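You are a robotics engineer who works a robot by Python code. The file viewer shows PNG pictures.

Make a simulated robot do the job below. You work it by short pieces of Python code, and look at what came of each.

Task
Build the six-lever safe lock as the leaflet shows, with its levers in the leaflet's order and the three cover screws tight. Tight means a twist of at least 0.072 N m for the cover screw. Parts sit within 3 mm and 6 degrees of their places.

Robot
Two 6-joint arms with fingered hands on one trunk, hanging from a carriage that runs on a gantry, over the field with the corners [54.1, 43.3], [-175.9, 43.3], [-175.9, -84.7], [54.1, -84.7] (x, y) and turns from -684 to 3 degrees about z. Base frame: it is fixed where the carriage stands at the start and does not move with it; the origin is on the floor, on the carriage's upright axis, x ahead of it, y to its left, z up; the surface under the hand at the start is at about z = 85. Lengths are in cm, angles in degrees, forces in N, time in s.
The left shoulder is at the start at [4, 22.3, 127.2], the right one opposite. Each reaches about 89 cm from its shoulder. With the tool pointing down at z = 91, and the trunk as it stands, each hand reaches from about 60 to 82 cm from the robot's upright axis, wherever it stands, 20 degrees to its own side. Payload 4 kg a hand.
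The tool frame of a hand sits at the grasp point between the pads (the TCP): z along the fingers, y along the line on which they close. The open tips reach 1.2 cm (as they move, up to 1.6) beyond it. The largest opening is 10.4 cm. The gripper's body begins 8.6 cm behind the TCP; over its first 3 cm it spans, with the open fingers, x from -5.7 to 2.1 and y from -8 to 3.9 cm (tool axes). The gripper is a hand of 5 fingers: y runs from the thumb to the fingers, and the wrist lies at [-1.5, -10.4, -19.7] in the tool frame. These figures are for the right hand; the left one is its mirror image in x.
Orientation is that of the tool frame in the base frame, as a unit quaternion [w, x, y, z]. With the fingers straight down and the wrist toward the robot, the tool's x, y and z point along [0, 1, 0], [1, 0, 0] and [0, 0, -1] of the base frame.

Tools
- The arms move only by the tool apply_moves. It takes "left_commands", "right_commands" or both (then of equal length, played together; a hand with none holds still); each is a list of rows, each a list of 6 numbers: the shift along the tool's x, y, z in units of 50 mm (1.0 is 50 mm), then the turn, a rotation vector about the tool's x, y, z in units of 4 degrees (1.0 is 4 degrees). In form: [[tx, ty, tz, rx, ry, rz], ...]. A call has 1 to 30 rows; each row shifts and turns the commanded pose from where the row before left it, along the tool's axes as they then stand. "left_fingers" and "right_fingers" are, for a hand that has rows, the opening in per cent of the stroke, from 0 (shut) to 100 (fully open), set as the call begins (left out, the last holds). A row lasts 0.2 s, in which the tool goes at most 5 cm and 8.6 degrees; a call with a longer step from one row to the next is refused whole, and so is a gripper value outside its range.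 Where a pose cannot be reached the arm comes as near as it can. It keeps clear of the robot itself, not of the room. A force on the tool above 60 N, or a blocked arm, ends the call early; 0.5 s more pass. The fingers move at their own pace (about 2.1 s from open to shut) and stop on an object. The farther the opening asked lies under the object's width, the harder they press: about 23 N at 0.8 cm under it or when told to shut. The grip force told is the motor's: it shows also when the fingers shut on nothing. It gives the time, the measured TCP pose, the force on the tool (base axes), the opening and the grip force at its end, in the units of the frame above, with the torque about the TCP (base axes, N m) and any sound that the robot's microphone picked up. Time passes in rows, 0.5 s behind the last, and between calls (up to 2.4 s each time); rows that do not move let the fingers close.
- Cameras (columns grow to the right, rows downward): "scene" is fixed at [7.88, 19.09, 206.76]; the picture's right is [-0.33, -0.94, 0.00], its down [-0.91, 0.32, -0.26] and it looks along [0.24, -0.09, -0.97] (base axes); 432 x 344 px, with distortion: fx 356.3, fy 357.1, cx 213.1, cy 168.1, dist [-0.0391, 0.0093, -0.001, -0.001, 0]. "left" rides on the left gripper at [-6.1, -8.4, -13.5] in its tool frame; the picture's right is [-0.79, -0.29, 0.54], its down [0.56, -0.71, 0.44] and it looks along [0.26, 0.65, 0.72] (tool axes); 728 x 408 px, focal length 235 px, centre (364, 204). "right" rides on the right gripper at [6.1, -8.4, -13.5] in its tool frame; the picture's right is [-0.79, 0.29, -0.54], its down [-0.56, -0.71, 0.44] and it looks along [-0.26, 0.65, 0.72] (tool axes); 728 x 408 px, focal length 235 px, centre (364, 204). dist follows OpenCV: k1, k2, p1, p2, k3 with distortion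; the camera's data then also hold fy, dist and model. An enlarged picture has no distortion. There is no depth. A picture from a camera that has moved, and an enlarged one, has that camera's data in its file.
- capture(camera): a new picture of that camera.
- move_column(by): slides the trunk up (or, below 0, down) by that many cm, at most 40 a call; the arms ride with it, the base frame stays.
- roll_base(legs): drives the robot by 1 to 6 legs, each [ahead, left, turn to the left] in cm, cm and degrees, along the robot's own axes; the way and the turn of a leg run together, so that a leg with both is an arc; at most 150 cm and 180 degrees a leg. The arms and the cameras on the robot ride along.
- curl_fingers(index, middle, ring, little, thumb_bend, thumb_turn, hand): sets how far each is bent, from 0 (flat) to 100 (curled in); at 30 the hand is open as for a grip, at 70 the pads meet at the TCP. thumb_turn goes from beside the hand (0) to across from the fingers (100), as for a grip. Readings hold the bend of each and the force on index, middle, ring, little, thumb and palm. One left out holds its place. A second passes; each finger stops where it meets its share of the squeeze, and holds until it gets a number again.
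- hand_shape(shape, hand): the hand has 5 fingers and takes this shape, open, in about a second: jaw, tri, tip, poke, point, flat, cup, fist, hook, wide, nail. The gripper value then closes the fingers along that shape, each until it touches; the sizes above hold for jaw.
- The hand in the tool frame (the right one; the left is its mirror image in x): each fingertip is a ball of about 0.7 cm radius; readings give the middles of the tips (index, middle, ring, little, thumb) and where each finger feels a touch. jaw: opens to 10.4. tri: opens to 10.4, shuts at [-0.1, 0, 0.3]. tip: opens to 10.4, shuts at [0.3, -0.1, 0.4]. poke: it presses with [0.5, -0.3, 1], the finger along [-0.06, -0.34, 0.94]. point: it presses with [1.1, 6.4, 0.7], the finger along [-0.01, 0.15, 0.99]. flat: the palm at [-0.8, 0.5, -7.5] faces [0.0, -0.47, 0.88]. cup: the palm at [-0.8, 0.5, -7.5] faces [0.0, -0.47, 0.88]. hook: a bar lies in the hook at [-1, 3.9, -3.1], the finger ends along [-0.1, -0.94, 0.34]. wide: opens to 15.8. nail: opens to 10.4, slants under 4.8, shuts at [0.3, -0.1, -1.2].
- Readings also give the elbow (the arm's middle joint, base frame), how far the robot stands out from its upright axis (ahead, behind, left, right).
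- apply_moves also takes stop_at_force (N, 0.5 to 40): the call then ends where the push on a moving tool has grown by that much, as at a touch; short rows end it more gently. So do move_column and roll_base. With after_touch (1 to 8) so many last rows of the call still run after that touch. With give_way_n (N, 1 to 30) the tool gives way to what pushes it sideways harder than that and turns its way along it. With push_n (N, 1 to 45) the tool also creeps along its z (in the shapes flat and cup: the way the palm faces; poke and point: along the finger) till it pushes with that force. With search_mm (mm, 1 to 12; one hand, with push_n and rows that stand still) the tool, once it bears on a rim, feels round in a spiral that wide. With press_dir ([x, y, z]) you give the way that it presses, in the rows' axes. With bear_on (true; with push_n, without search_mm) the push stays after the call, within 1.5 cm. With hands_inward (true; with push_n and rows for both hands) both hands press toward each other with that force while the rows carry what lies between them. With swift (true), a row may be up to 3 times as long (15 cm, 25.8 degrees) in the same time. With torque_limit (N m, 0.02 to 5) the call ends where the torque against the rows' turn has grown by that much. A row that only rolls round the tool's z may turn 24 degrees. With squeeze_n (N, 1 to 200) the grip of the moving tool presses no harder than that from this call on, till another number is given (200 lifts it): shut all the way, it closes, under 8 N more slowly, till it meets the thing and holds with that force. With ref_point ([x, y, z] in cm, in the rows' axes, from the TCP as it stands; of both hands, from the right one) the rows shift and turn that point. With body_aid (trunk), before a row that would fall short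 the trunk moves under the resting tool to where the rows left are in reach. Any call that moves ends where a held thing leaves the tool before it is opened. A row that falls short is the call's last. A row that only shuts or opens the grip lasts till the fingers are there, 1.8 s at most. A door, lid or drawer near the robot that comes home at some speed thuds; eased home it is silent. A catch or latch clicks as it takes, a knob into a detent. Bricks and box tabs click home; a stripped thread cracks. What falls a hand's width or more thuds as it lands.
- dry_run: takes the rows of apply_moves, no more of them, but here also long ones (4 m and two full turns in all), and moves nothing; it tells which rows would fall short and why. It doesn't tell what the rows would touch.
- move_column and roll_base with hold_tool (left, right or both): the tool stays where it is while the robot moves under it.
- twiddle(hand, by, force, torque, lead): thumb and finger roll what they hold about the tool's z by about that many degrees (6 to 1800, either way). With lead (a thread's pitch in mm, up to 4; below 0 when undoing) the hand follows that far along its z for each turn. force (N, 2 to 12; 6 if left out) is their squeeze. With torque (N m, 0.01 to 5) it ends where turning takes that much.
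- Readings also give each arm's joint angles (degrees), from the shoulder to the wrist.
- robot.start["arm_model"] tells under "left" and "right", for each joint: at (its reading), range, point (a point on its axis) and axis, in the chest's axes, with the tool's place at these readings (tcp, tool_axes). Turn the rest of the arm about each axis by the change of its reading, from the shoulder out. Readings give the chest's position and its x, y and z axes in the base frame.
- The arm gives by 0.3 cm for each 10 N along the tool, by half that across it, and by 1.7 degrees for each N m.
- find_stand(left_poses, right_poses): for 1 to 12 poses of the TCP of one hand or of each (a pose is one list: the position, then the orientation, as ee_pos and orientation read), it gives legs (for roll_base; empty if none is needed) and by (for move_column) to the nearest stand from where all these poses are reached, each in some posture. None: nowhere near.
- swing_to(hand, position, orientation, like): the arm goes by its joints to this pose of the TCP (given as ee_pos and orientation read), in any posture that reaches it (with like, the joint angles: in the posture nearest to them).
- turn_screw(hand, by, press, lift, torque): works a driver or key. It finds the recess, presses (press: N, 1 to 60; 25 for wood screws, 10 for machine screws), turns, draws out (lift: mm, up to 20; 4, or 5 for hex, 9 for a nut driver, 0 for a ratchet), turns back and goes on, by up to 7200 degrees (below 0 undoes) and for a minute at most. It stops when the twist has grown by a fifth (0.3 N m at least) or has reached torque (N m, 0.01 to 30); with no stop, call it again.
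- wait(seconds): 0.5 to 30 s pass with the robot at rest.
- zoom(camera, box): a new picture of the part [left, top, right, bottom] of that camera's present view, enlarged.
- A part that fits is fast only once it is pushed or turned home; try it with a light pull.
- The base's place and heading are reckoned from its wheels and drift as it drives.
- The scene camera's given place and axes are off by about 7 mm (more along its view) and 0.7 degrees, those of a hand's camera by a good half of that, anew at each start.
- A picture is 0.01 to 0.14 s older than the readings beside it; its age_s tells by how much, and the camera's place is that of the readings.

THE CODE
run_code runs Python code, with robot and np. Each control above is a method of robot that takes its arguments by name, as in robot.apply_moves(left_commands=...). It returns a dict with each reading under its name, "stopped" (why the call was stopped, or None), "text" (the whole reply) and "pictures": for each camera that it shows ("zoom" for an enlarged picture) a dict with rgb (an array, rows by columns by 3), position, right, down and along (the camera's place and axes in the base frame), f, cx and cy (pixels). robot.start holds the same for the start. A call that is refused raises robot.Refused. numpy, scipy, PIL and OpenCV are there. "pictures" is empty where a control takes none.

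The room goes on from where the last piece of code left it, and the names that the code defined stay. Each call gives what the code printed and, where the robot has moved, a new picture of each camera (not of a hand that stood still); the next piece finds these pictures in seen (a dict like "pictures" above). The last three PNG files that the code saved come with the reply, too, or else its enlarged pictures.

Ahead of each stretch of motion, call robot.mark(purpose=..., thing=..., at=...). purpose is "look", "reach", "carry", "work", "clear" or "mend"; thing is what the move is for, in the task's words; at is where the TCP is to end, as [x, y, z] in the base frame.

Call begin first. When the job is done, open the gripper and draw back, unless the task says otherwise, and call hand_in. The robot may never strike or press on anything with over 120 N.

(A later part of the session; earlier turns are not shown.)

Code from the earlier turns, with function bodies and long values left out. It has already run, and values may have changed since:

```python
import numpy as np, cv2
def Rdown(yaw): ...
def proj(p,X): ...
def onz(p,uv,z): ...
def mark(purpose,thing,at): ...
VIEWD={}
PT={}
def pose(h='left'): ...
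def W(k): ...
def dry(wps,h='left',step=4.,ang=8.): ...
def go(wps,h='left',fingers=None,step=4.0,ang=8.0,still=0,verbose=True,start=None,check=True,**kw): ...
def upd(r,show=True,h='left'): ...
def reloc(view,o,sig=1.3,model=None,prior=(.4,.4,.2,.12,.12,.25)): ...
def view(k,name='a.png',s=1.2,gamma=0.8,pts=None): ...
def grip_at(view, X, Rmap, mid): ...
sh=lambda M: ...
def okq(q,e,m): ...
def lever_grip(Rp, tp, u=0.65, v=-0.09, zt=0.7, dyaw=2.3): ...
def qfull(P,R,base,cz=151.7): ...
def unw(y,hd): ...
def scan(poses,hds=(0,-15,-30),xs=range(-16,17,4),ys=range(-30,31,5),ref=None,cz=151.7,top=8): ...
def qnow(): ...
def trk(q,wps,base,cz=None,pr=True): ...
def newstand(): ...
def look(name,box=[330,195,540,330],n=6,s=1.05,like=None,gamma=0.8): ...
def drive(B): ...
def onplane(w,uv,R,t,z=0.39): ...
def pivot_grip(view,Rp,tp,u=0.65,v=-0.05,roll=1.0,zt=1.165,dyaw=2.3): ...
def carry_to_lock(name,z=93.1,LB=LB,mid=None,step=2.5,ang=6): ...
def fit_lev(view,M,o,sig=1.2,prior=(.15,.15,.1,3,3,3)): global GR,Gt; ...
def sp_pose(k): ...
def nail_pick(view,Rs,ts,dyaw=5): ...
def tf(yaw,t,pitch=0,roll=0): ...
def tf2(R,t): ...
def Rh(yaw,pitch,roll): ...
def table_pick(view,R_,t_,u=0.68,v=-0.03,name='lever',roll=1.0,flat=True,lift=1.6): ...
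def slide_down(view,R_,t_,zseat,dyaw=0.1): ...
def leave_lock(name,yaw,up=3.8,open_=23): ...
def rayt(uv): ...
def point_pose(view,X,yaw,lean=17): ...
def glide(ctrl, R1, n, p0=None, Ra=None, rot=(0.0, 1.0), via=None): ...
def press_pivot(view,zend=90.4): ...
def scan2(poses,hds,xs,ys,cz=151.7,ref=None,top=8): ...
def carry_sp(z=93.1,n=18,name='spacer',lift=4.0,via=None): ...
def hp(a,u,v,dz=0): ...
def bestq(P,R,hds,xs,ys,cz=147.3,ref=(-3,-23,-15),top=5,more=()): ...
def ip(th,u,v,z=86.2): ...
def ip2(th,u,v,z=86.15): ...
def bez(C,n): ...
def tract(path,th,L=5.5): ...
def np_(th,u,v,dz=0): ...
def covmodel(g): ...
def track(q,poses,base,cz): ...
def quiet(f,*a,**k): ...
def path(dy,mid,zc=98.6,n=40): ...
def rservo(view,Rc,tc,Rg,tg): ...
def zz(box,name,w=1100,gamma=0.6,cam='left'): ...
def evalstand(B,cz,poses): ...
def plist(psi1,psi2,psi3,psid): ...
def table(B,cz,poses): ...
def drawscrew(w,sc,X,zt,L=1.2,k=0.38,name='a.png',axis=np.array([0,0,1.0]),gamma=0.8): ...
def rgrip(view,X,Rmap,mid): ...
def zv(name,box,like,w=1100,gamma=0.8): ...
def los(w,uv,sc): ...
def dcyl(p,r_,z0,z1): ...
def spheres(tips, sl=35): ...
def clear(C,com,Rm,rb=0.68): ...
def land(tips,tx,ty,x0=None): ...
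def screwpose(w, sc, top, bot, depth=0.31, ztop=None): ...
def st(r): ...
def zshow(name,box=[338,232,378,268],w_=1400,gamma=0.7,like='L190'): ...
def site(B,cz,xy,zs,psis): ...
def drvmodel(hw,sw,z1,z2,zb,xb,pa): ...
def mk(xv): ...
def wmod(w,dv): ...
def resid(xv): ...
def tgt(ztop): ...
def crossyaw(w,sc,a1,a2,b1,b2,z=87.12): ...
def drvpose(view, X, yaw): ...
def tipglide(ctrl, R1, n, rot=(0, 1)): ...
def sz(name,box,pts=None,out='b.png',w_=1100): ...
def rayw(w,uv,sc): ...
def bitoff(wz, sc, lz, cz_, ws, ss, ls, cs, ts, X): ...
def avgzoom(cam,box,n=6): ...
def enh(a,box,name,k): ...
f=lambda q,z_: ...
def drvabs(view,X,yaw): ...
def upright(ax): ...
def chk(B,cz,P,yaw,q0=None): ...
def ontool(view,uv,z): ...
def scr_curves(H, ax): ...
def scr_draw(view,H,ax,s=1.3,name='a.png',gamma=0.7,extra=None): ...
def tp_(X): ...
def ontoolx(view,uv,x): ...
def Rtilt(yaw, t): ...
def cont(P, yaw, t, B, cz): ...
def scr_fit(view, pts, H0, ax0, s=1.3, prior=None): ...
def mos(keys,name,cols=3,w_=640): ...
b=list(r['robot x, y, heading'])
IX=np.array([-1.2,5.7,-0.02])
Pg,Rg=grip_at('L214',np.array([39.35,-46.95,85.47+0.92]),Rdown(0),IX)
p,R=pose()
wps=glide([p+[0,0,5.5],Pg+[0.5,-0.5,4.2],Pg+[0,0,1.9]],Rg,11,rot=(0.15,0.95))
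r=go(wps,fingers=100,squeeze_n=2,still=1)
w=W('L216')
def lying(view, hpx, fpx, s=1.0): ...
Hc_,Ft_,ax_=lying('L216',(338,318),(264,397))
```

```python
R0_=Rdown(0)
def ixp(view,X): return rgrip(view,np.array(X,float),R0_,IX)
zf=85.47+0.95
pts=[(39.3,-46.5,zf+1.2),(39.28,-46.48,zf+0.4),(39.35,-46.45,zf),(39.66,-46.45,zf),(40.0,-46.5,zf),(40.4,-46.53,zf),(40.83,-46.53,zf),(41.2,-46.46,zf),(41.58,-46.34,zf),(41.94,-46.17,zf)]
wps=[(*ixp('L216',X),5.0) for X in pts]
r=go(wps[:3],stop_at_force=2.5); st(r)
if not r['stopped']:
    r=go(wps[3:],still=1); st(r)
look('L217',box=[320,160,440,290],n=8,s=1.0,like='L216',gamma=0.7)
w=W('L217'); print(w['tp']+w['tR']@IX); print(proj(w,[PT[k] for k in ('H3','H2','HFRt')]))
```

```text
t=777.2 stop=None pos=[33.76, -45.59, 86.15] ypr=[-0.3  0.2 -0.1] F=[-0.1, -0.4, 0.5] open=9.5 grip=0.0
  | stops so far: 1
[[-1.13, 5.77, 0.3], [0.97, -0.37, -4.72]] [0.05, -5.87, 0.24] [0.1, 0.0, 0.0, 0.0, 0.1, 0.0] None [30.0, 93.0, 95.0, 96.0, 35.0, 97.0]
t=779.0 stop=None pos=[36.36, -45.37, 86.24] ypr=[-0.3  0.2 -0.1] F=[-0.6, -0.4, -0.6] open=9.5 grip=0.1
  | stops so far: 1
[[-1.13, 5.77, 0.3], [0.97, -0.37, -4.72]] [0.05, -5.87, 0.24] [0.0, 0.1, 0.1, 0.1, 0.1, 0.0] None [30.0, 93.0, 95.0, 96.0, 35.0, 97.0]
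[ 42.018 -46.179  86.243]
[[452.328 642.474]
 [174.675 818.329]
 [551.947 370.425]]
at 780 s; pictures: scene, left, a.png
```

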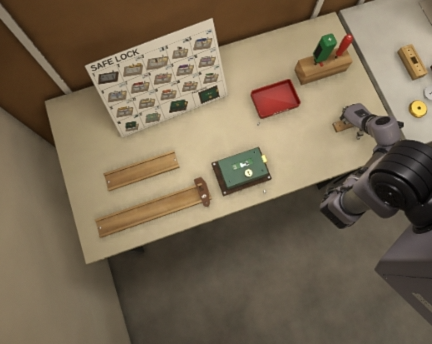

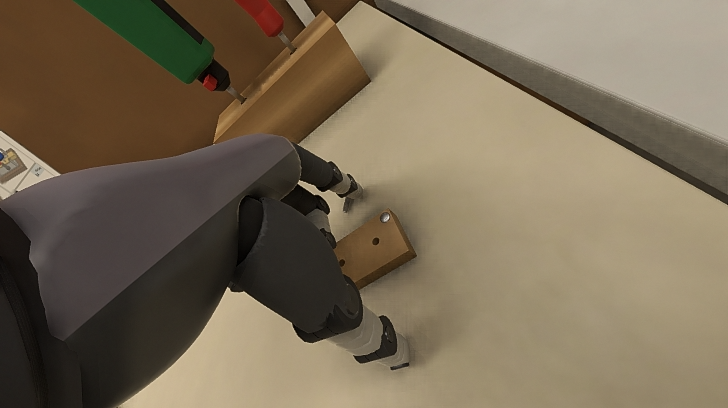

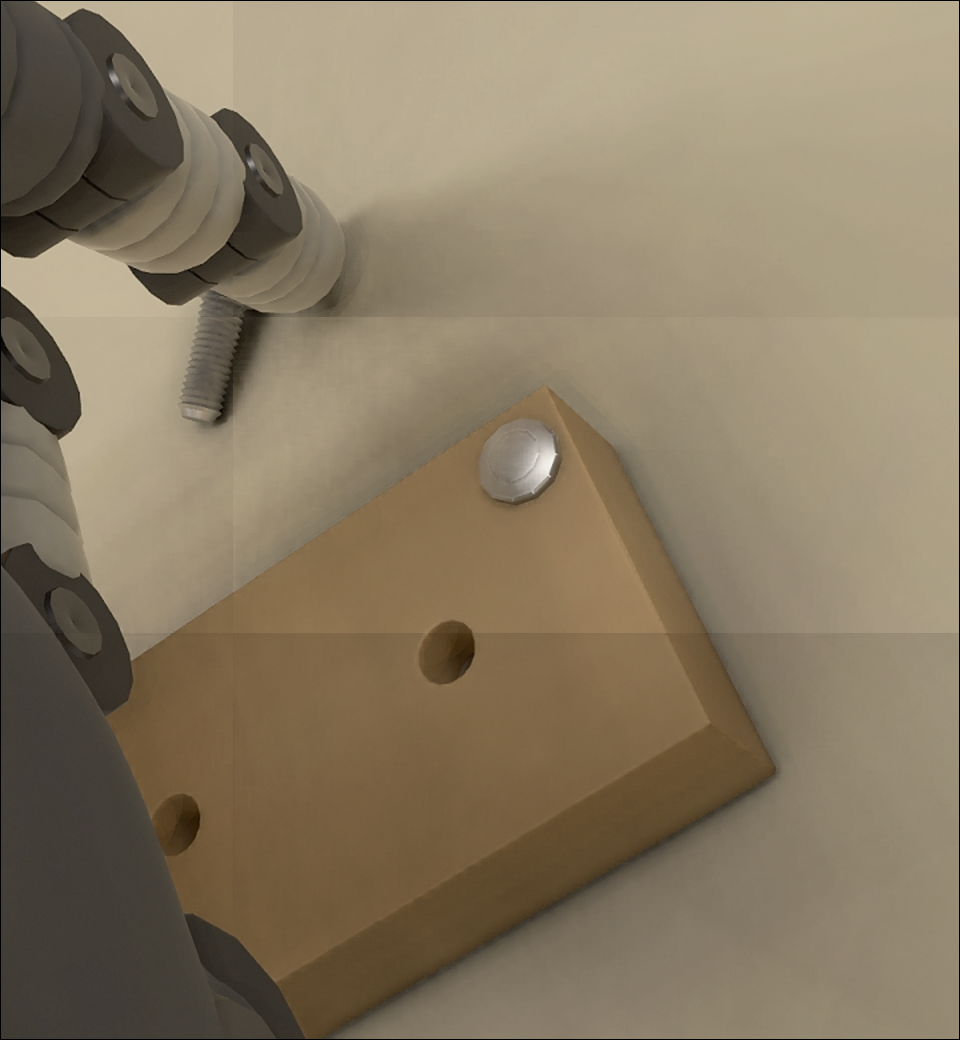

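```python
reloc('L217',{'H3':(446,652),'H2':(175,825),'Hs2':(518,459),'HFRt':(547,386),'HNRt':(710,722),'HNRb':(776,770),'HFRb':(612,447)},prior=(0.4,0.4,0.2,0.1,0.1,0.25))
w=W('L217'); print(w['tp']+w['tR']@IX)
def lying2(view,fpx,spx,s=1.0):
    # foot's middle and a further point on the shank's axis
    w=W(view); F=onz(w,np.array(fpx)/s,85.47+0.246)[0]
    o,d=rayw(w,np.array(spx)/s,1.0); ts=np.linspace(10,30,4001); P=o+ts[:,None]*d; h=np.linalg.norm(P[:,:2]-F[:2],axis=1); i=np.argmin(np.abs(P[:,2]-F[2]-h*np.tan(np.radians(10))))
    ax=F-P[i]; ax/=np.linalg.norm(ax); Hc=F-1.395*ax; print('head',Hc.round(2),'foot',F.round(2),'az %.1f'%np.degrees(np.arctan2(ax[1],ax[0]))); return Hc,F,ax
Hc_,Ft_,ax_=lying2('L217',(199,412),(223,300)); scr_draw('L217',Hc_-0.255*ax_,ax_,s=1.0)
```

```text
reloc L217 [-0.171  0.127  0.28  -0.04  -0.002  0.202] px [1.5 0.6 3.  2.1 1.2 0.6 1.6]
[ 41.928 -46.336  86.473]
head [ 42.44 -45.35  85.96] foot [ 41.39 -44.47  85.72] az 139.9
at 780 s; pictures: a.png
```

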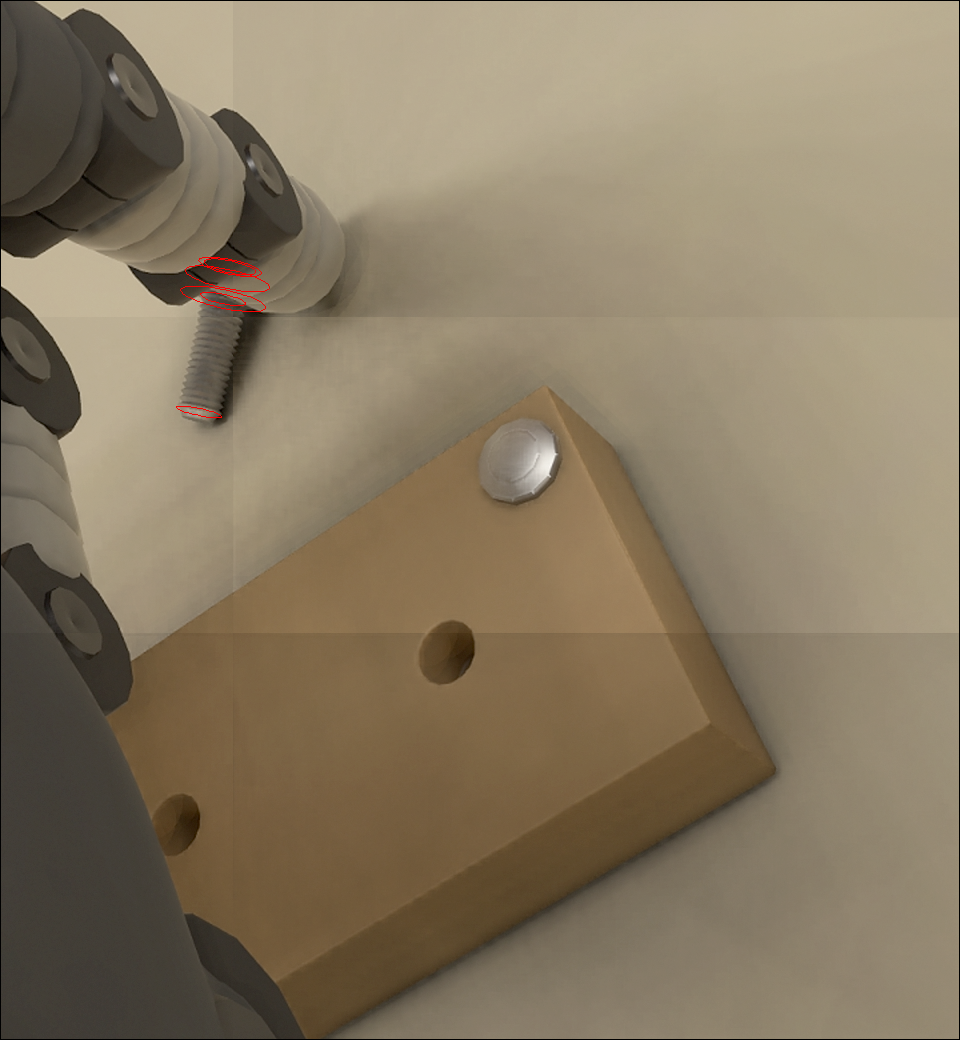

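```python
zf=85.47+0.93
pts=[(42.17,-45.95,zf),(42.38,-45.74,zf),(42.56,-45.54,zf),(42.76,-45.28,zf),(42.9,-45.08,zf),(42.95,-45.03,zf),(43.3,-45.35,zf),(44.0,-45.3,zf),(44.5,-44.7,zf),(44.5,-44.15,zf)]
wps=[(*ixp('L217',X),5.0) for X in pts]
r=go(wps,still=1); st(r)
look('L218',box=[310,165,430,295],n=8,s=1.0,like='L217',gamma=0.7)
w=W('L218'); print(w['tp']+w['tR']@IX); print(proj(w,[PT[k] for k in ('H3','H2','HFRt')]))
```

```text
t=784.6 stop=None pos=[38.9, -43.24, 86.25] ypr=[-0.3  0.2 -0.1] F=[-0.1, 0.3, -0.1] open=9.5 grip=0.1
  | stops so far: 1
[[-1.13, 5.77, 0.3], [0.97, -0.37, -4.72]] [0.05, -5.87, 0.24] [0.0, 0.0, 0.0, 0.0, 0.1, 0.0] None [30.0, 93.0, 95.0, 96.0, 35.0, 97.0]
[ 44.459 -44.224  86.501]
[[874.346 745.739]
 [542.673 937.324]
 [970.205 431.085]]
at 786 s; pictures: scene, left, a.png
```

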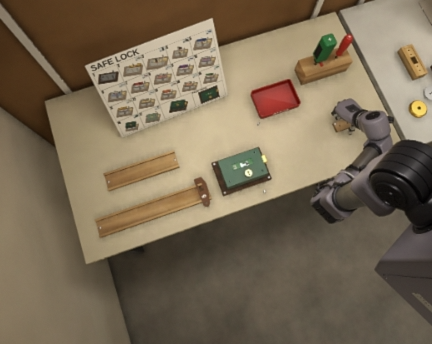

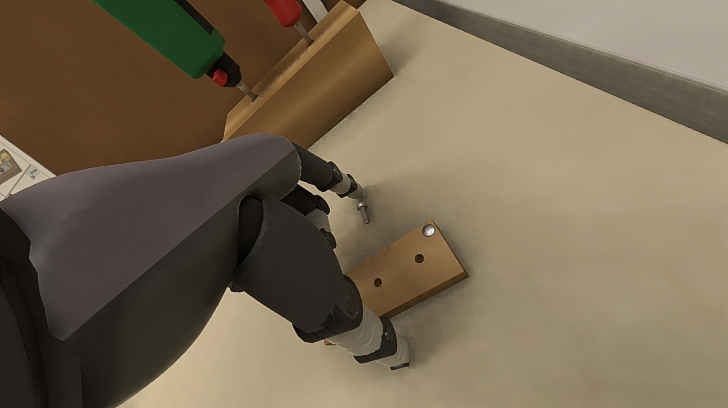

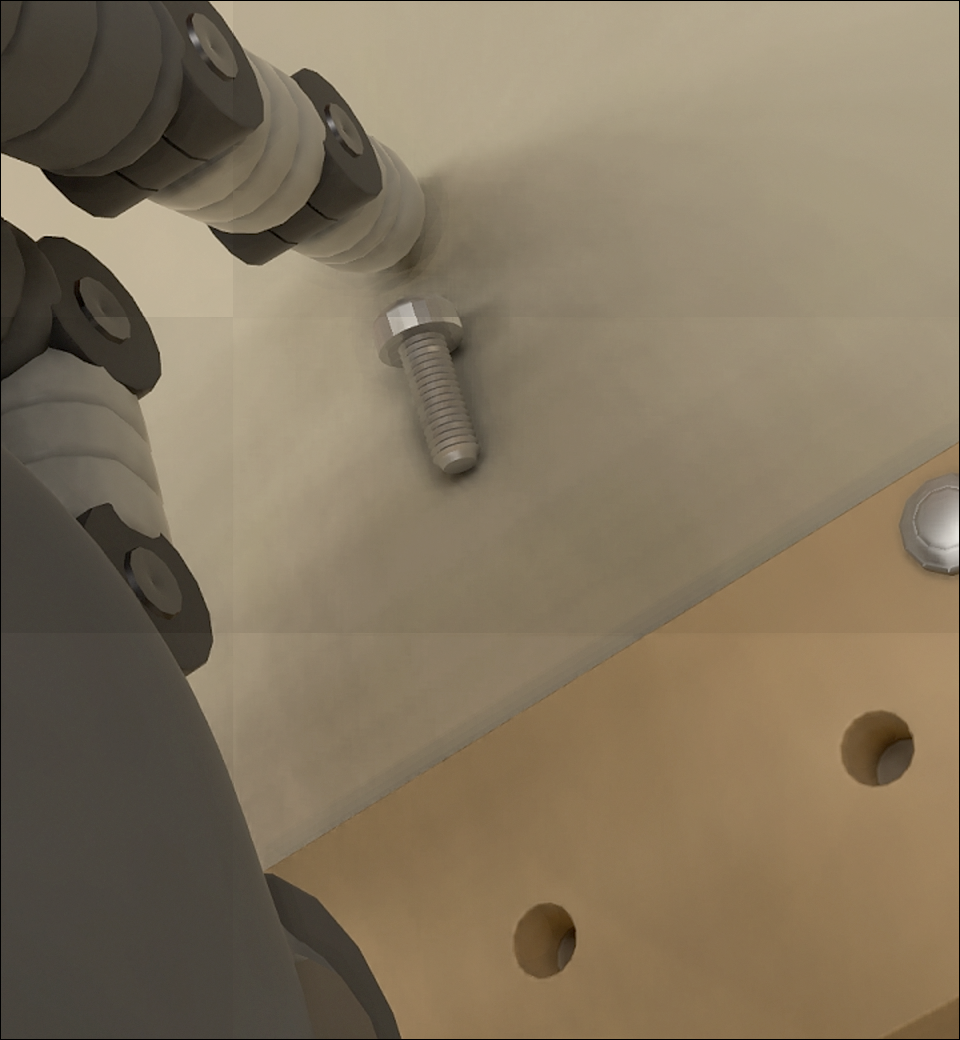

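```python
def hreloc(name,like):
    look(name,box=[330,170,490,330],n=6,s=1.0,like=like,gamma=0.7)
reloc('L218',{'H3':(877,748),'H2':(545,940)},prior=(0.2,0.2,0.05,0.03,0.03,0.1))
w=W('L218'); IXw=w['tp']+w['tR']@IX; print(IXw)
Hc_,Ft_,ax_=lying2('L218',(459,464),(421,343)); scr_draw('L218',Hc_-0.255*ax_,ax_,s=1.0)
print(onz(w,np.array([[270,868],[958,443]]),86.83))
```

```text
reloc L218 [-0.068  0.182  0.115  0.     0.002  0.029] px [2.4 2.7]
[ 44.558 -44.186  86.335]
head [ 42.88 -44.1   85.96] foot [ 41.52 -43.91  85.72] az 172.0
[[ 38.229 -41.386  86.83 ]
 [ 38.18  -48.152  86.83 ]]
at 786 s; pictures: a.png
```

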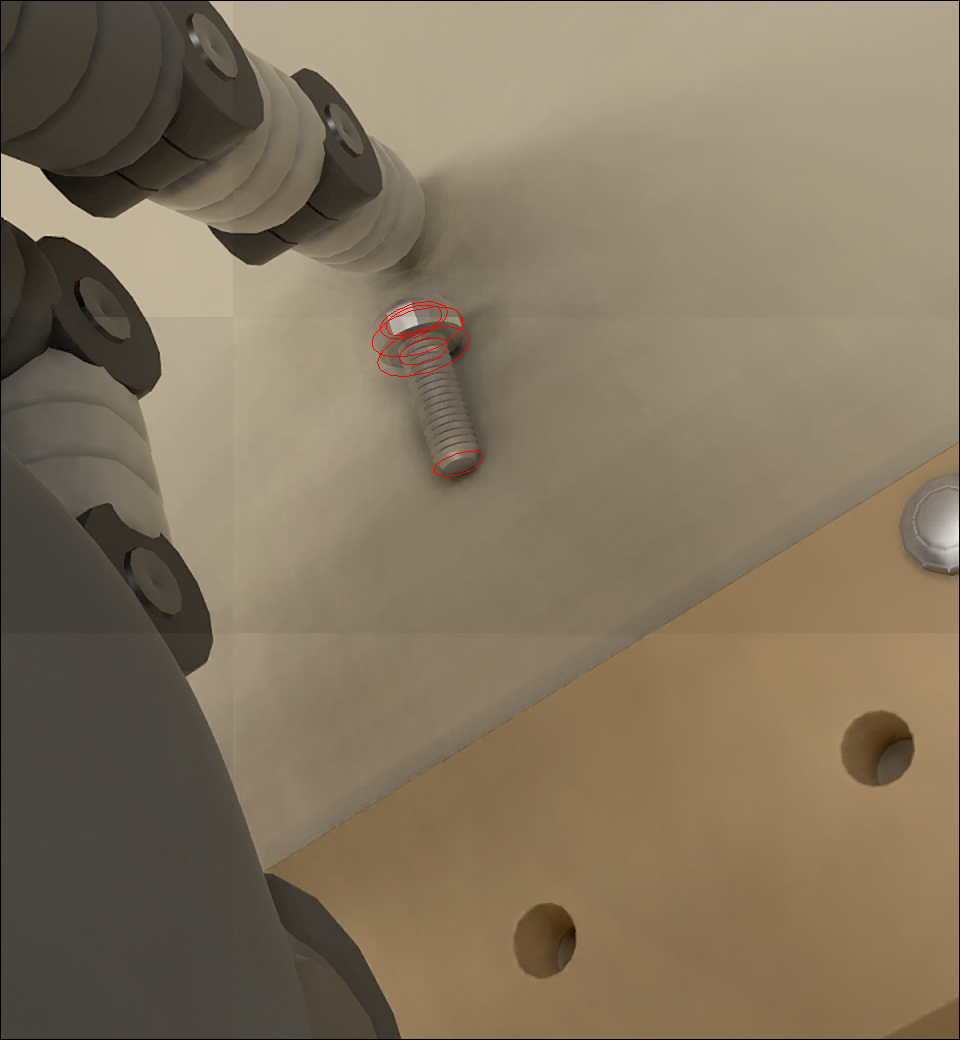

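```python
zf=85.47+0.86
d_=np.array([np.cos(np.radians(172)),np.sin(np.radians(172)),0]); N0_=np.array([43.82,-44.23,zf])
pts=[N0_-0.35*d_+[0,-0.01,0]]+[N0_+s*d_ for s in (0,0.35,0.7,1.05,1.4,1.7)]
r=go([(*ixp('L218',X),5.0) for X in pts],still=1); st(r)
look('L219',box=[310,165,430,295],n=8,s=1.0,like='L218',gamma=0.7)
w=W('L219'); print(w['tp']+w['tR']@IX); print(proj(w,[PT[k] for k in ('H3','H2','HFRt')]))
```

```text
t=789.8 stop=None pos=[36.43, -42.98, 86.16] ypr=[ 0.3  0.1 -0.1] F=[0.3, 0.9, -0.5] open=9.5 grip=0.1
  | stops so far: 1
[[-1.13, 5.77, 0.3], [0.97, -0.37, -4.72]] [0.05, -5.87, 0.24] [0.0, 0.0, 0.1, 0.0, 0.1, 0.1] None [30.0, 93.0, 95.0, 96.0, 35.0, 97.0]
[ 42.044 -43.912  86.411]
[[767.734 471.046]
 [469.822 656.838]
 [861.767 196.455]]
at 791 s; pictures: scene, left, a.png
```

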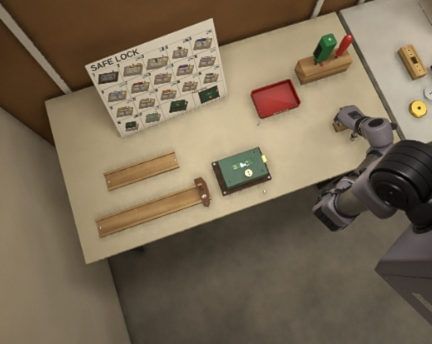

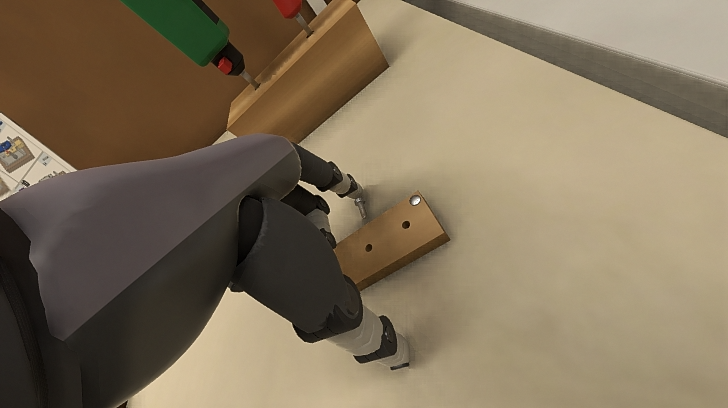

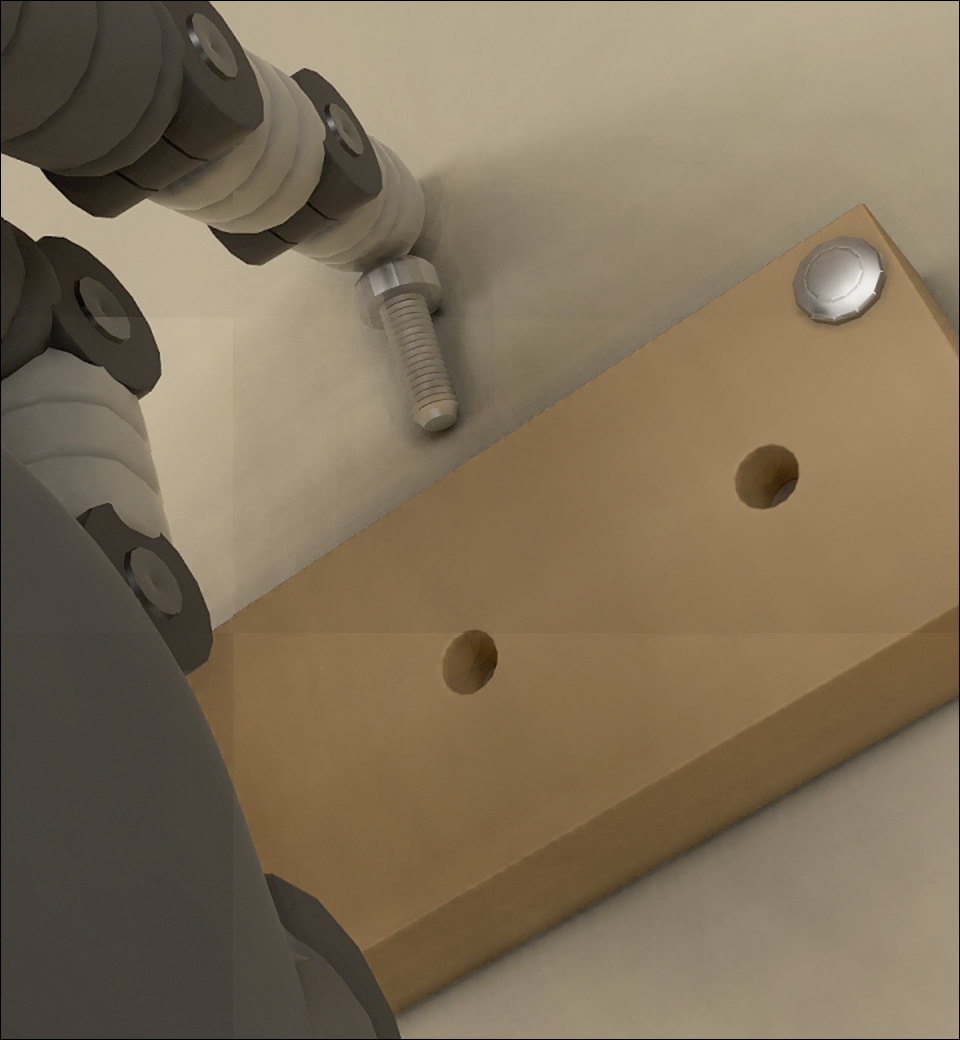

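```python
reloc('L219',{'H3':(767,477),'H2':(469,662),'HFRt':(862,203),'Hs2':(839,278)},prior=(0.2,0.2,0.1,0.03,0.03,0.1))
w=W('L219'); IXw=w['tp']+w['tR']@IX; print(IXw)
Hc_,Ft_,ax_=lying2('L219',(438,421),(399,304)); Ht=Hc_-0.28*ax_; print(Ht, IXw-Ht)
```

```text
reloc L219 [-0.008  0.169  0.091 -0.003 -0.002  0.046] px [1.2 0.7 2.2 2.8]
[ 42.104 -43.923  86.387]
head [ 41.06 -43.77  85.96] foot [ 39.69 -43.62  85.72] az 173.7
[ 41.333 -43.797  86.009] [ 0.771 -0.126  0.378]
at 791 s; pictures: none, as the robot has not moved
```

```python
d_=np.array([np.cos(np.radians(173)),np.sin(np.radians(173)),0]); N0_=np.array([IXw[0],IXw[1]+0.04,85.47+0.84])
pts=[N0_+s*d_ for s in (0.3,0.6,0.9,1.15,1.35,1.5,1.6,1.7,1.8,1.9,2.0,2.1)]
r=go([(*ixp('L219',X),5.0) for X in pts],stop_at_force=2.0); st(r)
look('L220',box=[310,165,430,295],n=8,s=1.0,like='L219',gamma=0.7)
w=W('L220'); print(w['tp']+w['tR']@IX); print(proj(w,[PT[k] for k in ('H3','H2','HFRt')]))
```

```text
t=796.1 stop=stopped in row 12 (left hand): the force on the tool changed by as much as was asked; the commanded pose now lies on the row's line, as far along as the tool got pos=[34.74, -42.71, 86.18] ypr=[ 0.3 -0.4 -0.2] F=[1.7, -1.2, 0.7] open=9.79 grip=0.1
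  | left_touch: [[-1.06, 5.27, 0.24], -, -, -, -]
  | stops so far: 1
  | stopped in row 12 (left hand): the force on the tool changed by as much as was asked; the commanded pose now lies on the row's line, as far along as the tool got
[[-1.13, 5.77, 0.3], [0.97, -0.37, -4.72]] [0.05, -5.87, 0.24] [2.5, 0.1, 0.0, 0.0, 0.0, 0.0] [[-1.06, 5.27, 0.24], None, None, None, None] [30.0, 93.0, 95.0, 96.0, 35.0, 97.0]
[ 40.493 -43.776  86.429]
[[708.055 321.625]
 [428.82  503.51 ]
 [800.531  70.478]]
at 797 s; pictures: scene, left, a.png
```

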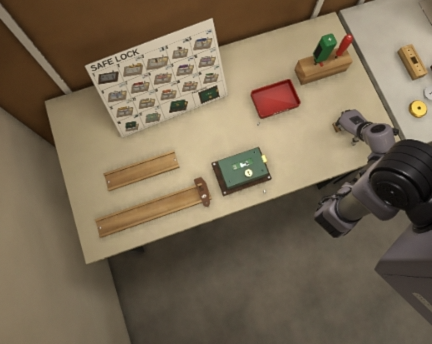

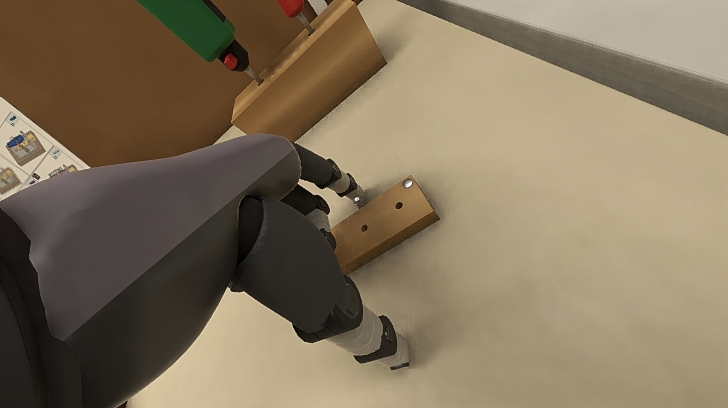

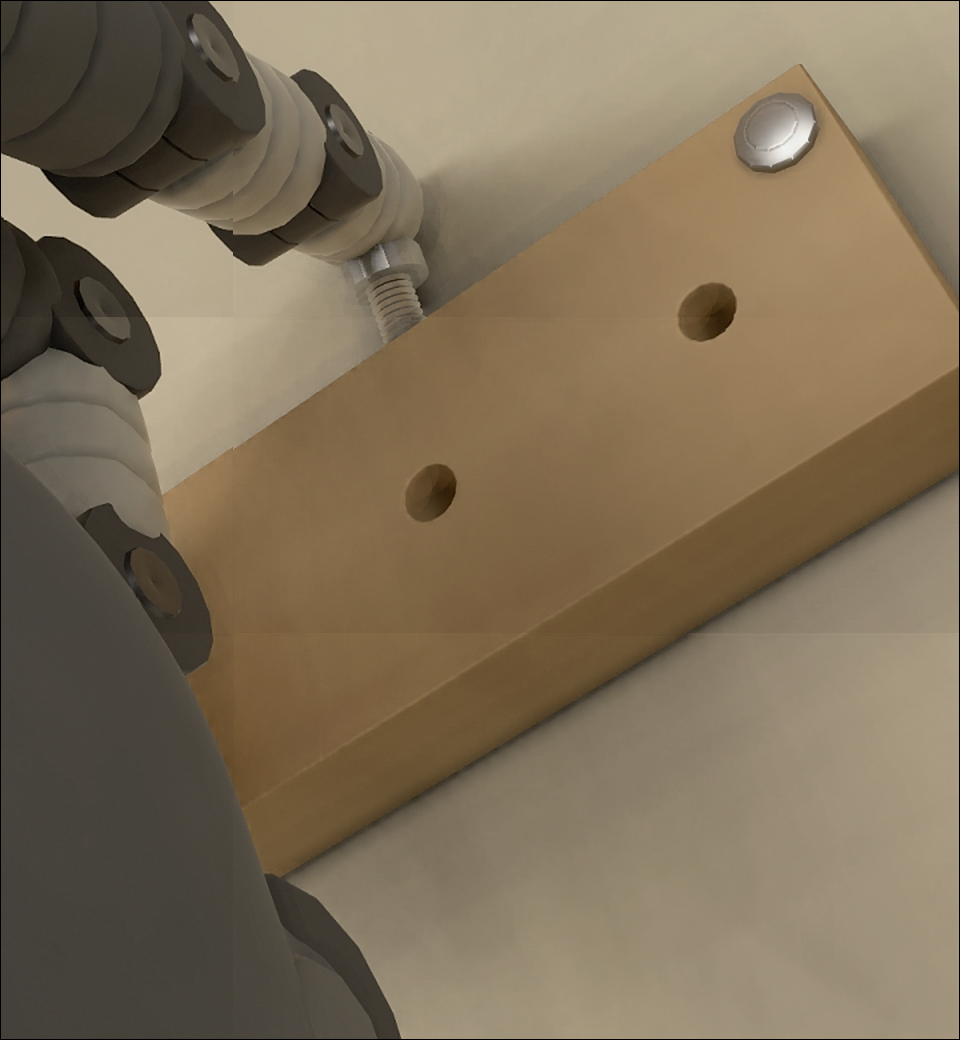

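```python
mark('mend','screw',[33.6,-42.6,87.6])
r=upd(robot.curl_fingers(index=37,hand='left')); st(r); print(r['text'][-400:])
sc=zshow('Z39',[330,178,384,208],like='L219',w_=1100)
```

```text
t=798.1 stop=None pos=[34.69, -42.71, 86.15] ypr=[ 0.3 -0.4 -0.2] F=[3.03, -0.46, 1.76] open=10.31 grip=0.7
  | left_touch: [[-0.93, 5.32, 0.32], -, -, -, -]
  | stops so far: 1
[[-1.07, 5.88, 0.33], [0.97, -0.37, -4.72]] [0.05, -5.87, 0.24] [2.1, 0.0, 0.1, 0.0, 0.0, 0.1] [[-0.93, 5.32, 0.32], None, None, None, None] [30.0, 93.0, 95.0, 96.0, 35.0, 97.0]
9], [-0.04, -5.86, 0.21]]
right_joint angles: [4.8, 17.2, 0.0, 132.0, 157.4, 104.5, -166.5]
right_elbow: [-37.3, -46.47, 114.38]
trunk travel left (down, up): [-64.2, 15.8]
robot x, y, heading: [-12.52, -23.75, -65.0]
stands out: [50.4, 9.4, 40.4, 40.8]
chest position: [-12.26, -23.93, 146.99]
chest axes: [[0.4239, -0.9057, 0.0002], [0.9057, 0.4239, 0.0002], [-0.0002, 0.0001, 1.0]]
stops so far: 1
at 798 s; pictures: scene, left, a.png
```

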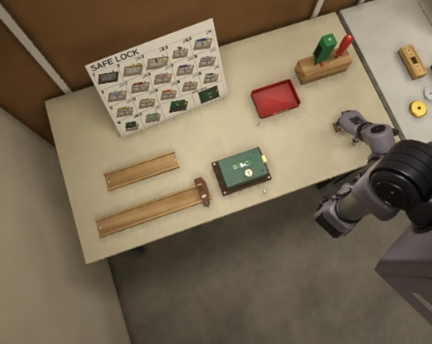

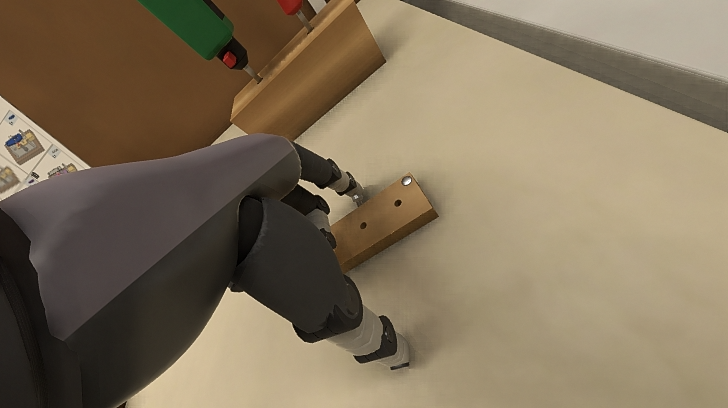

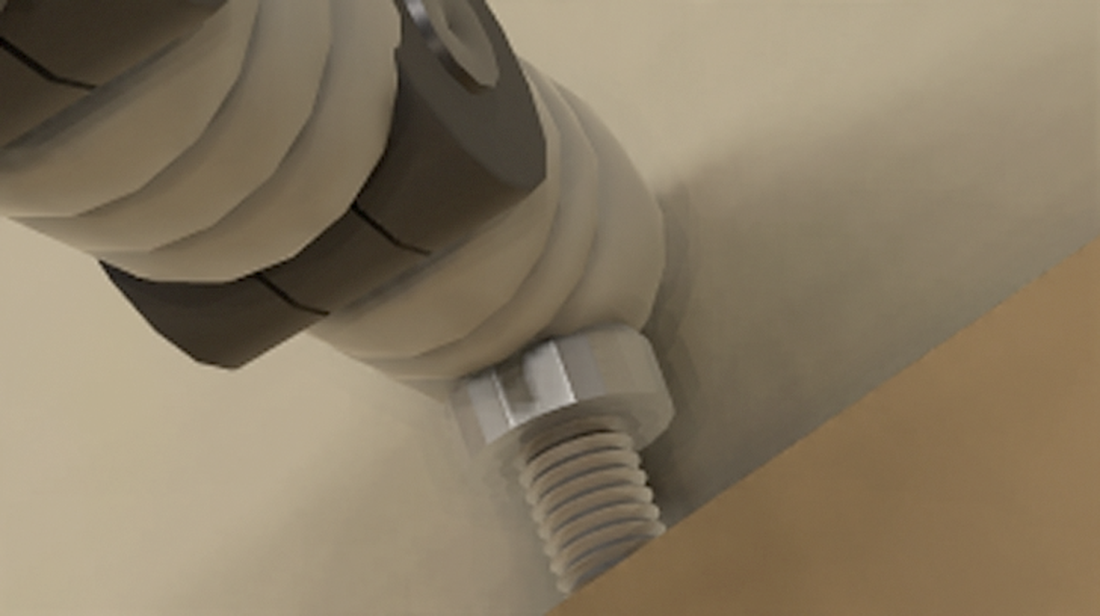

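```python
def arc(th,L=2.2):
    t=np.radians(th); return np.array([0.25*np.sin(t)+L*np.cos(t),-0.14*L*np.cos(t),0.25*np.cos(t)+L*np.sin(t)])
p,R=pose(); PARC=p-arc(18)
wps=[(PARC+arc(t)+[-0.04,0,0],R,5.0) for t in (20,23,27,31,36,41,45)]
r=go(wps); st(r)
look('L221',box=[310,165,430,295],n=8,s=1.0,like='L219',gamma=0.7)
sc=zshow('Z40',[330,178,384,208],like='L219',w_=1100); os_=None
view('L221',name='b.png',s=1.0,gamma=0.7)
```

```text
t=799.8 stop=None pos=[34.15, -42.75, 86.95] ypr=[ 0.3 -0.4 -0.2] F=[0.8, -0.1, 0.2] open=10.4 grip=0.1
  | left_touch: [[-1.06, 5.69, 0.67], -, -, -, -]
  | stops so far: 1
[[-1.05, 5.98, 0.22], [0.97, -0.37, -4.72]] [0.05, -5.87, 0.24] [0.7, 0.0, 0.0, 0.0, 0.1, 0.0] [[-1.06, 5.69, 0.67], None, None, None, None] [31.0, 93.0, 95.0, 96.0, 35.0, 97.0]
at 800 s; pictures: scene, left, a.png, b.png
```

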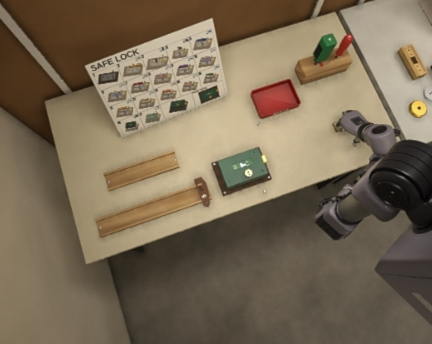

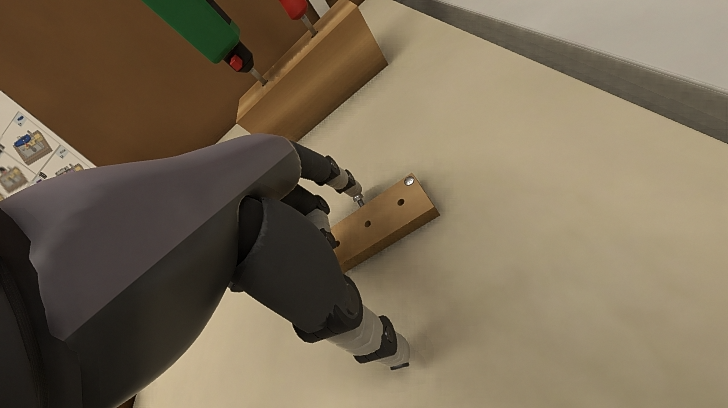

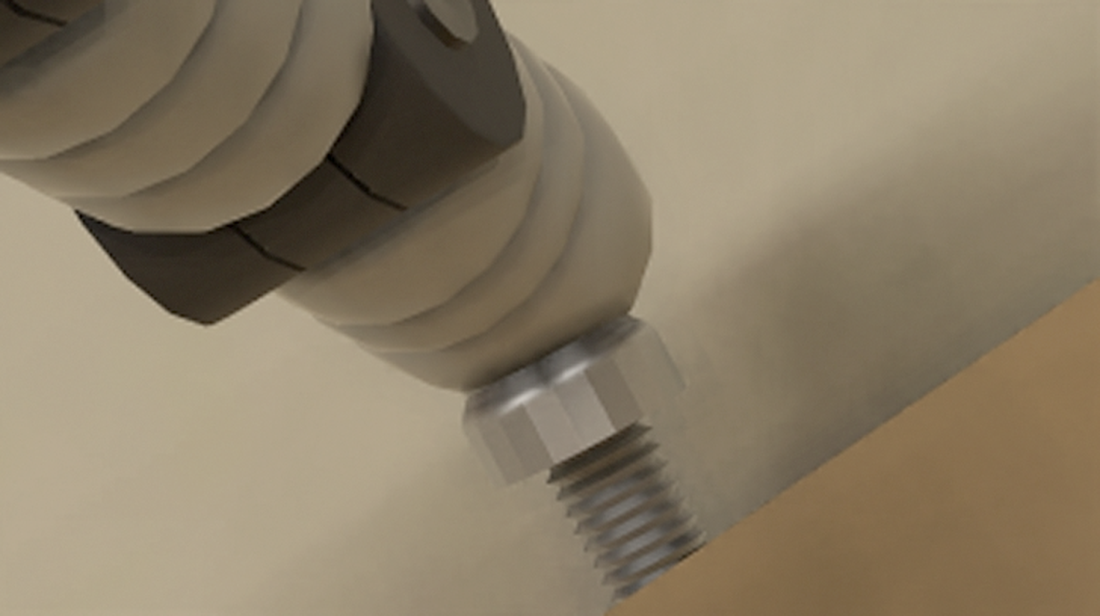

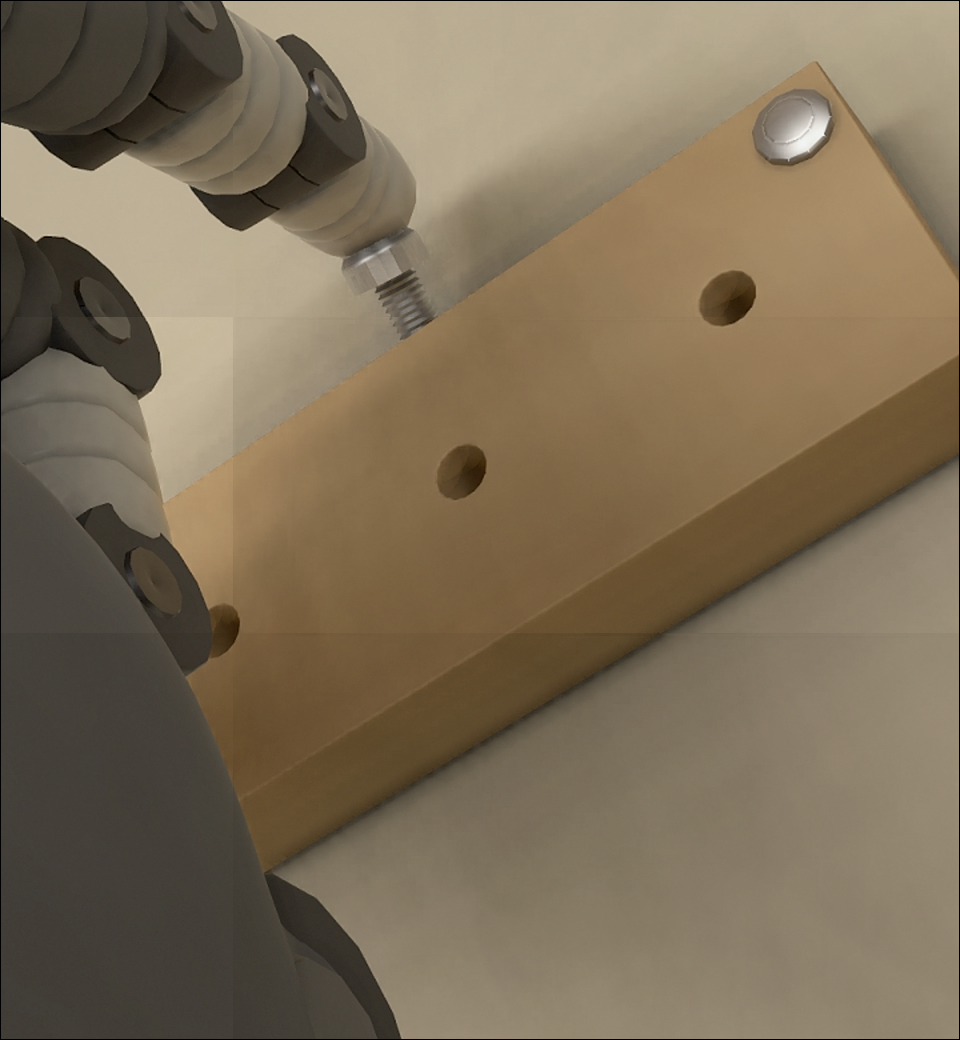

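```python
p,R=pose(); PARC=p-arc(45)
wps=[(PARC+arc(t)+[0,0,-0.02],R,5.0) for t in (48,52,56,60,64,68)]
r=go(wps); st(r)
look('L222',box=[310,165,430,295],n=8,s=1.0,like='L219',gamma=0.7)
sc=zshow('Z41',[330,178,384,208],like='L219',w_=1100)
view('L222',name='b.png',s=1.0,gamma=0.7)
```

```text
t=802.0 stop=None pos=[33.44, -42.52, 87.43] ypr=[ 0.3 -0.4 -0.2] F=[0.3, -0.2, 1.4] open=10.43 grip=0.6
  | left_touch: [[-1.15, 5.93, 0.83], -, -, -, -]
  | stops so far: 1
[[-1.05, 5.98, 0.22], [0.97, -0.37, -4.72]] [0.05, -5.87, 0.24] [1.5, 0.0, 0.0, 0.1, 0.1, 0.0] [[-1.15, 5.93, 0.83], None, None, None, None] [30.0, 93.0, 95.0, 96.0, 35.0, 97.0]
at 802 s; pictures: scene, left, a.png, b.png
```

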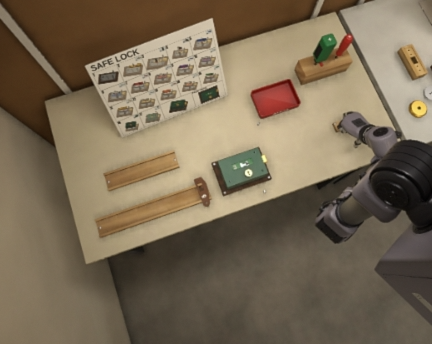

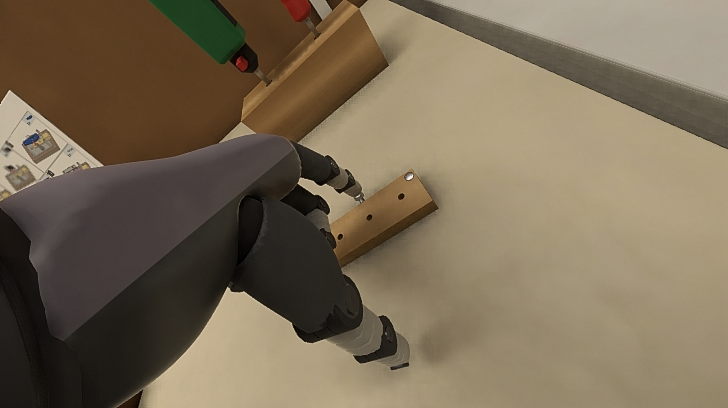

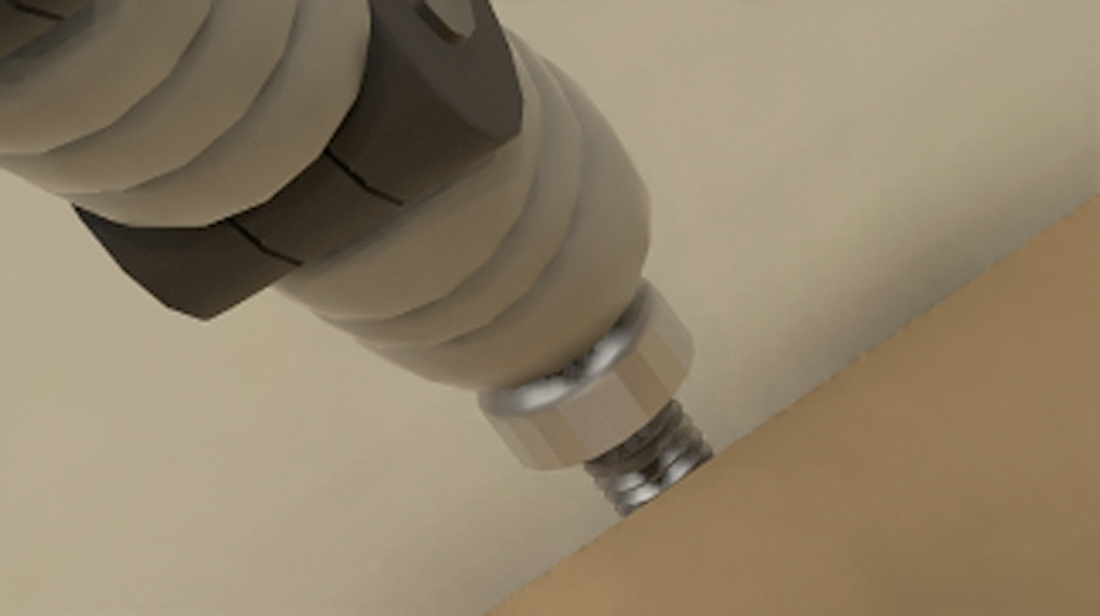

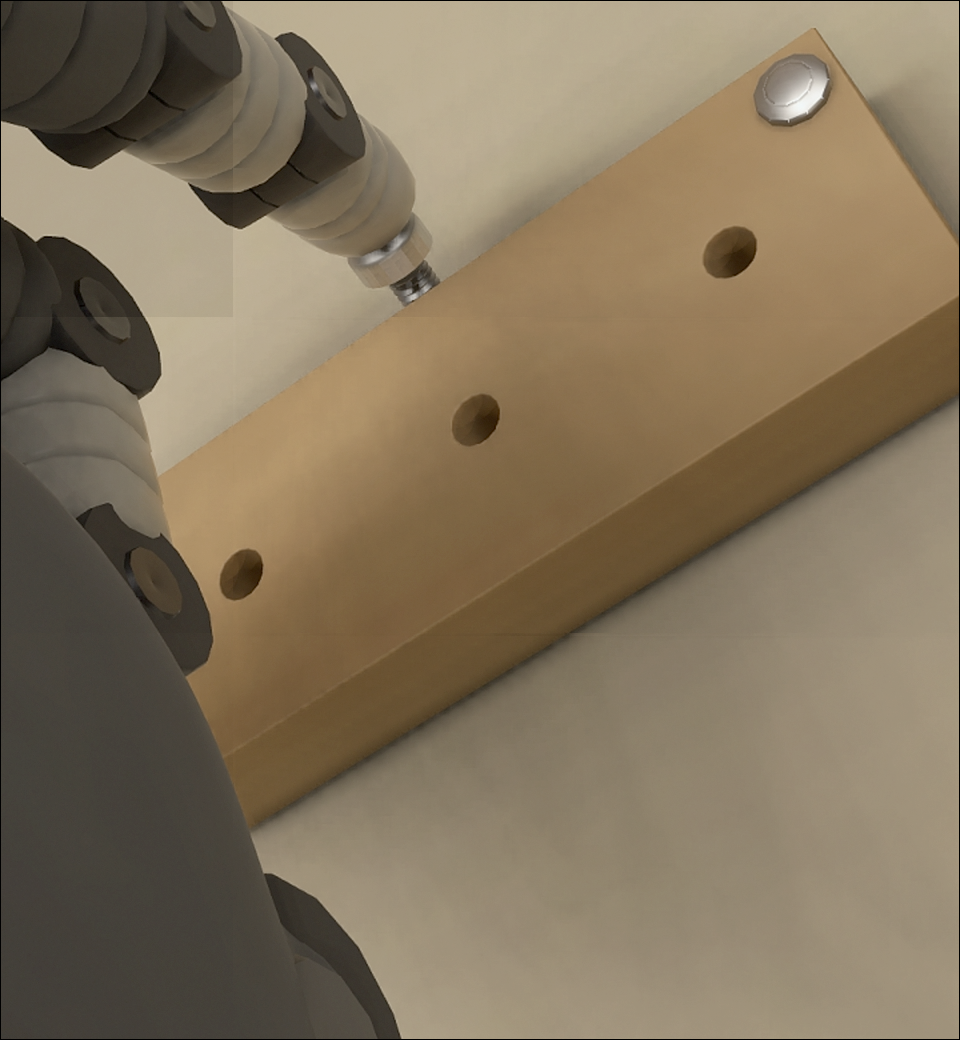

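```python
reloc('L222',{'H3':(730,252),'H2':(476,420),'H1':(241,574),'HFRt':(814,28),'Hs2':(793,88)},prior=(0.2,0.2,0.1,0.03,0.03,0.1))
VIEWD['Z41']=VIEWD['L222'].copy(); w=W('Z41'); IXw=w['tp']+w['tR']@np.array([-1.18,5.92,-0.1]); print(IXw)
a0=np.array([-np.cos(np.radians(66)),0,-np.sin(np.radians(66))]); H0=IXw+0.55*a0
def pri(H,ax):
    F=H+1.67*ax; c=np.sqrt(1-ax[2]**2)
    return [(F[2]-85.47-0.22*c)*60,(F[0]-38.23-0.22)*60]
Hh,ah=scr_fit('Z41',{3:[(527,465),(560,468),(610,452),(660,415),(690,370)],2:[(479,402),(648,283)],'sh':[(586,465),(622,512),(682,403),(712,452)]},H0,a0,s=sc,prior=pri)
scr_draw('Z41',Hh,ah,s=sc); print(Hh,ah,Hh+1.67*ah,np.degrees(np.arcsin(-ah[2])))
```

```text
reloc L222 [-0.059  0.255  0.207 -0.01  -0.004  0.123] px [1.  0.5 1.9 2.7 2.3]
[ 39.307 -43.459  87.637]
rms 2.3 in tool [-1.13  5.7   0.44] [ 0.12 -0.38  0.92]
[ 39.09  -43.407  87.098] [-0.375  0.115 -0.92 ] [ 38.464 -43.215  85.562] 66.93908397965548
at 802 s; pictures: a.png
```

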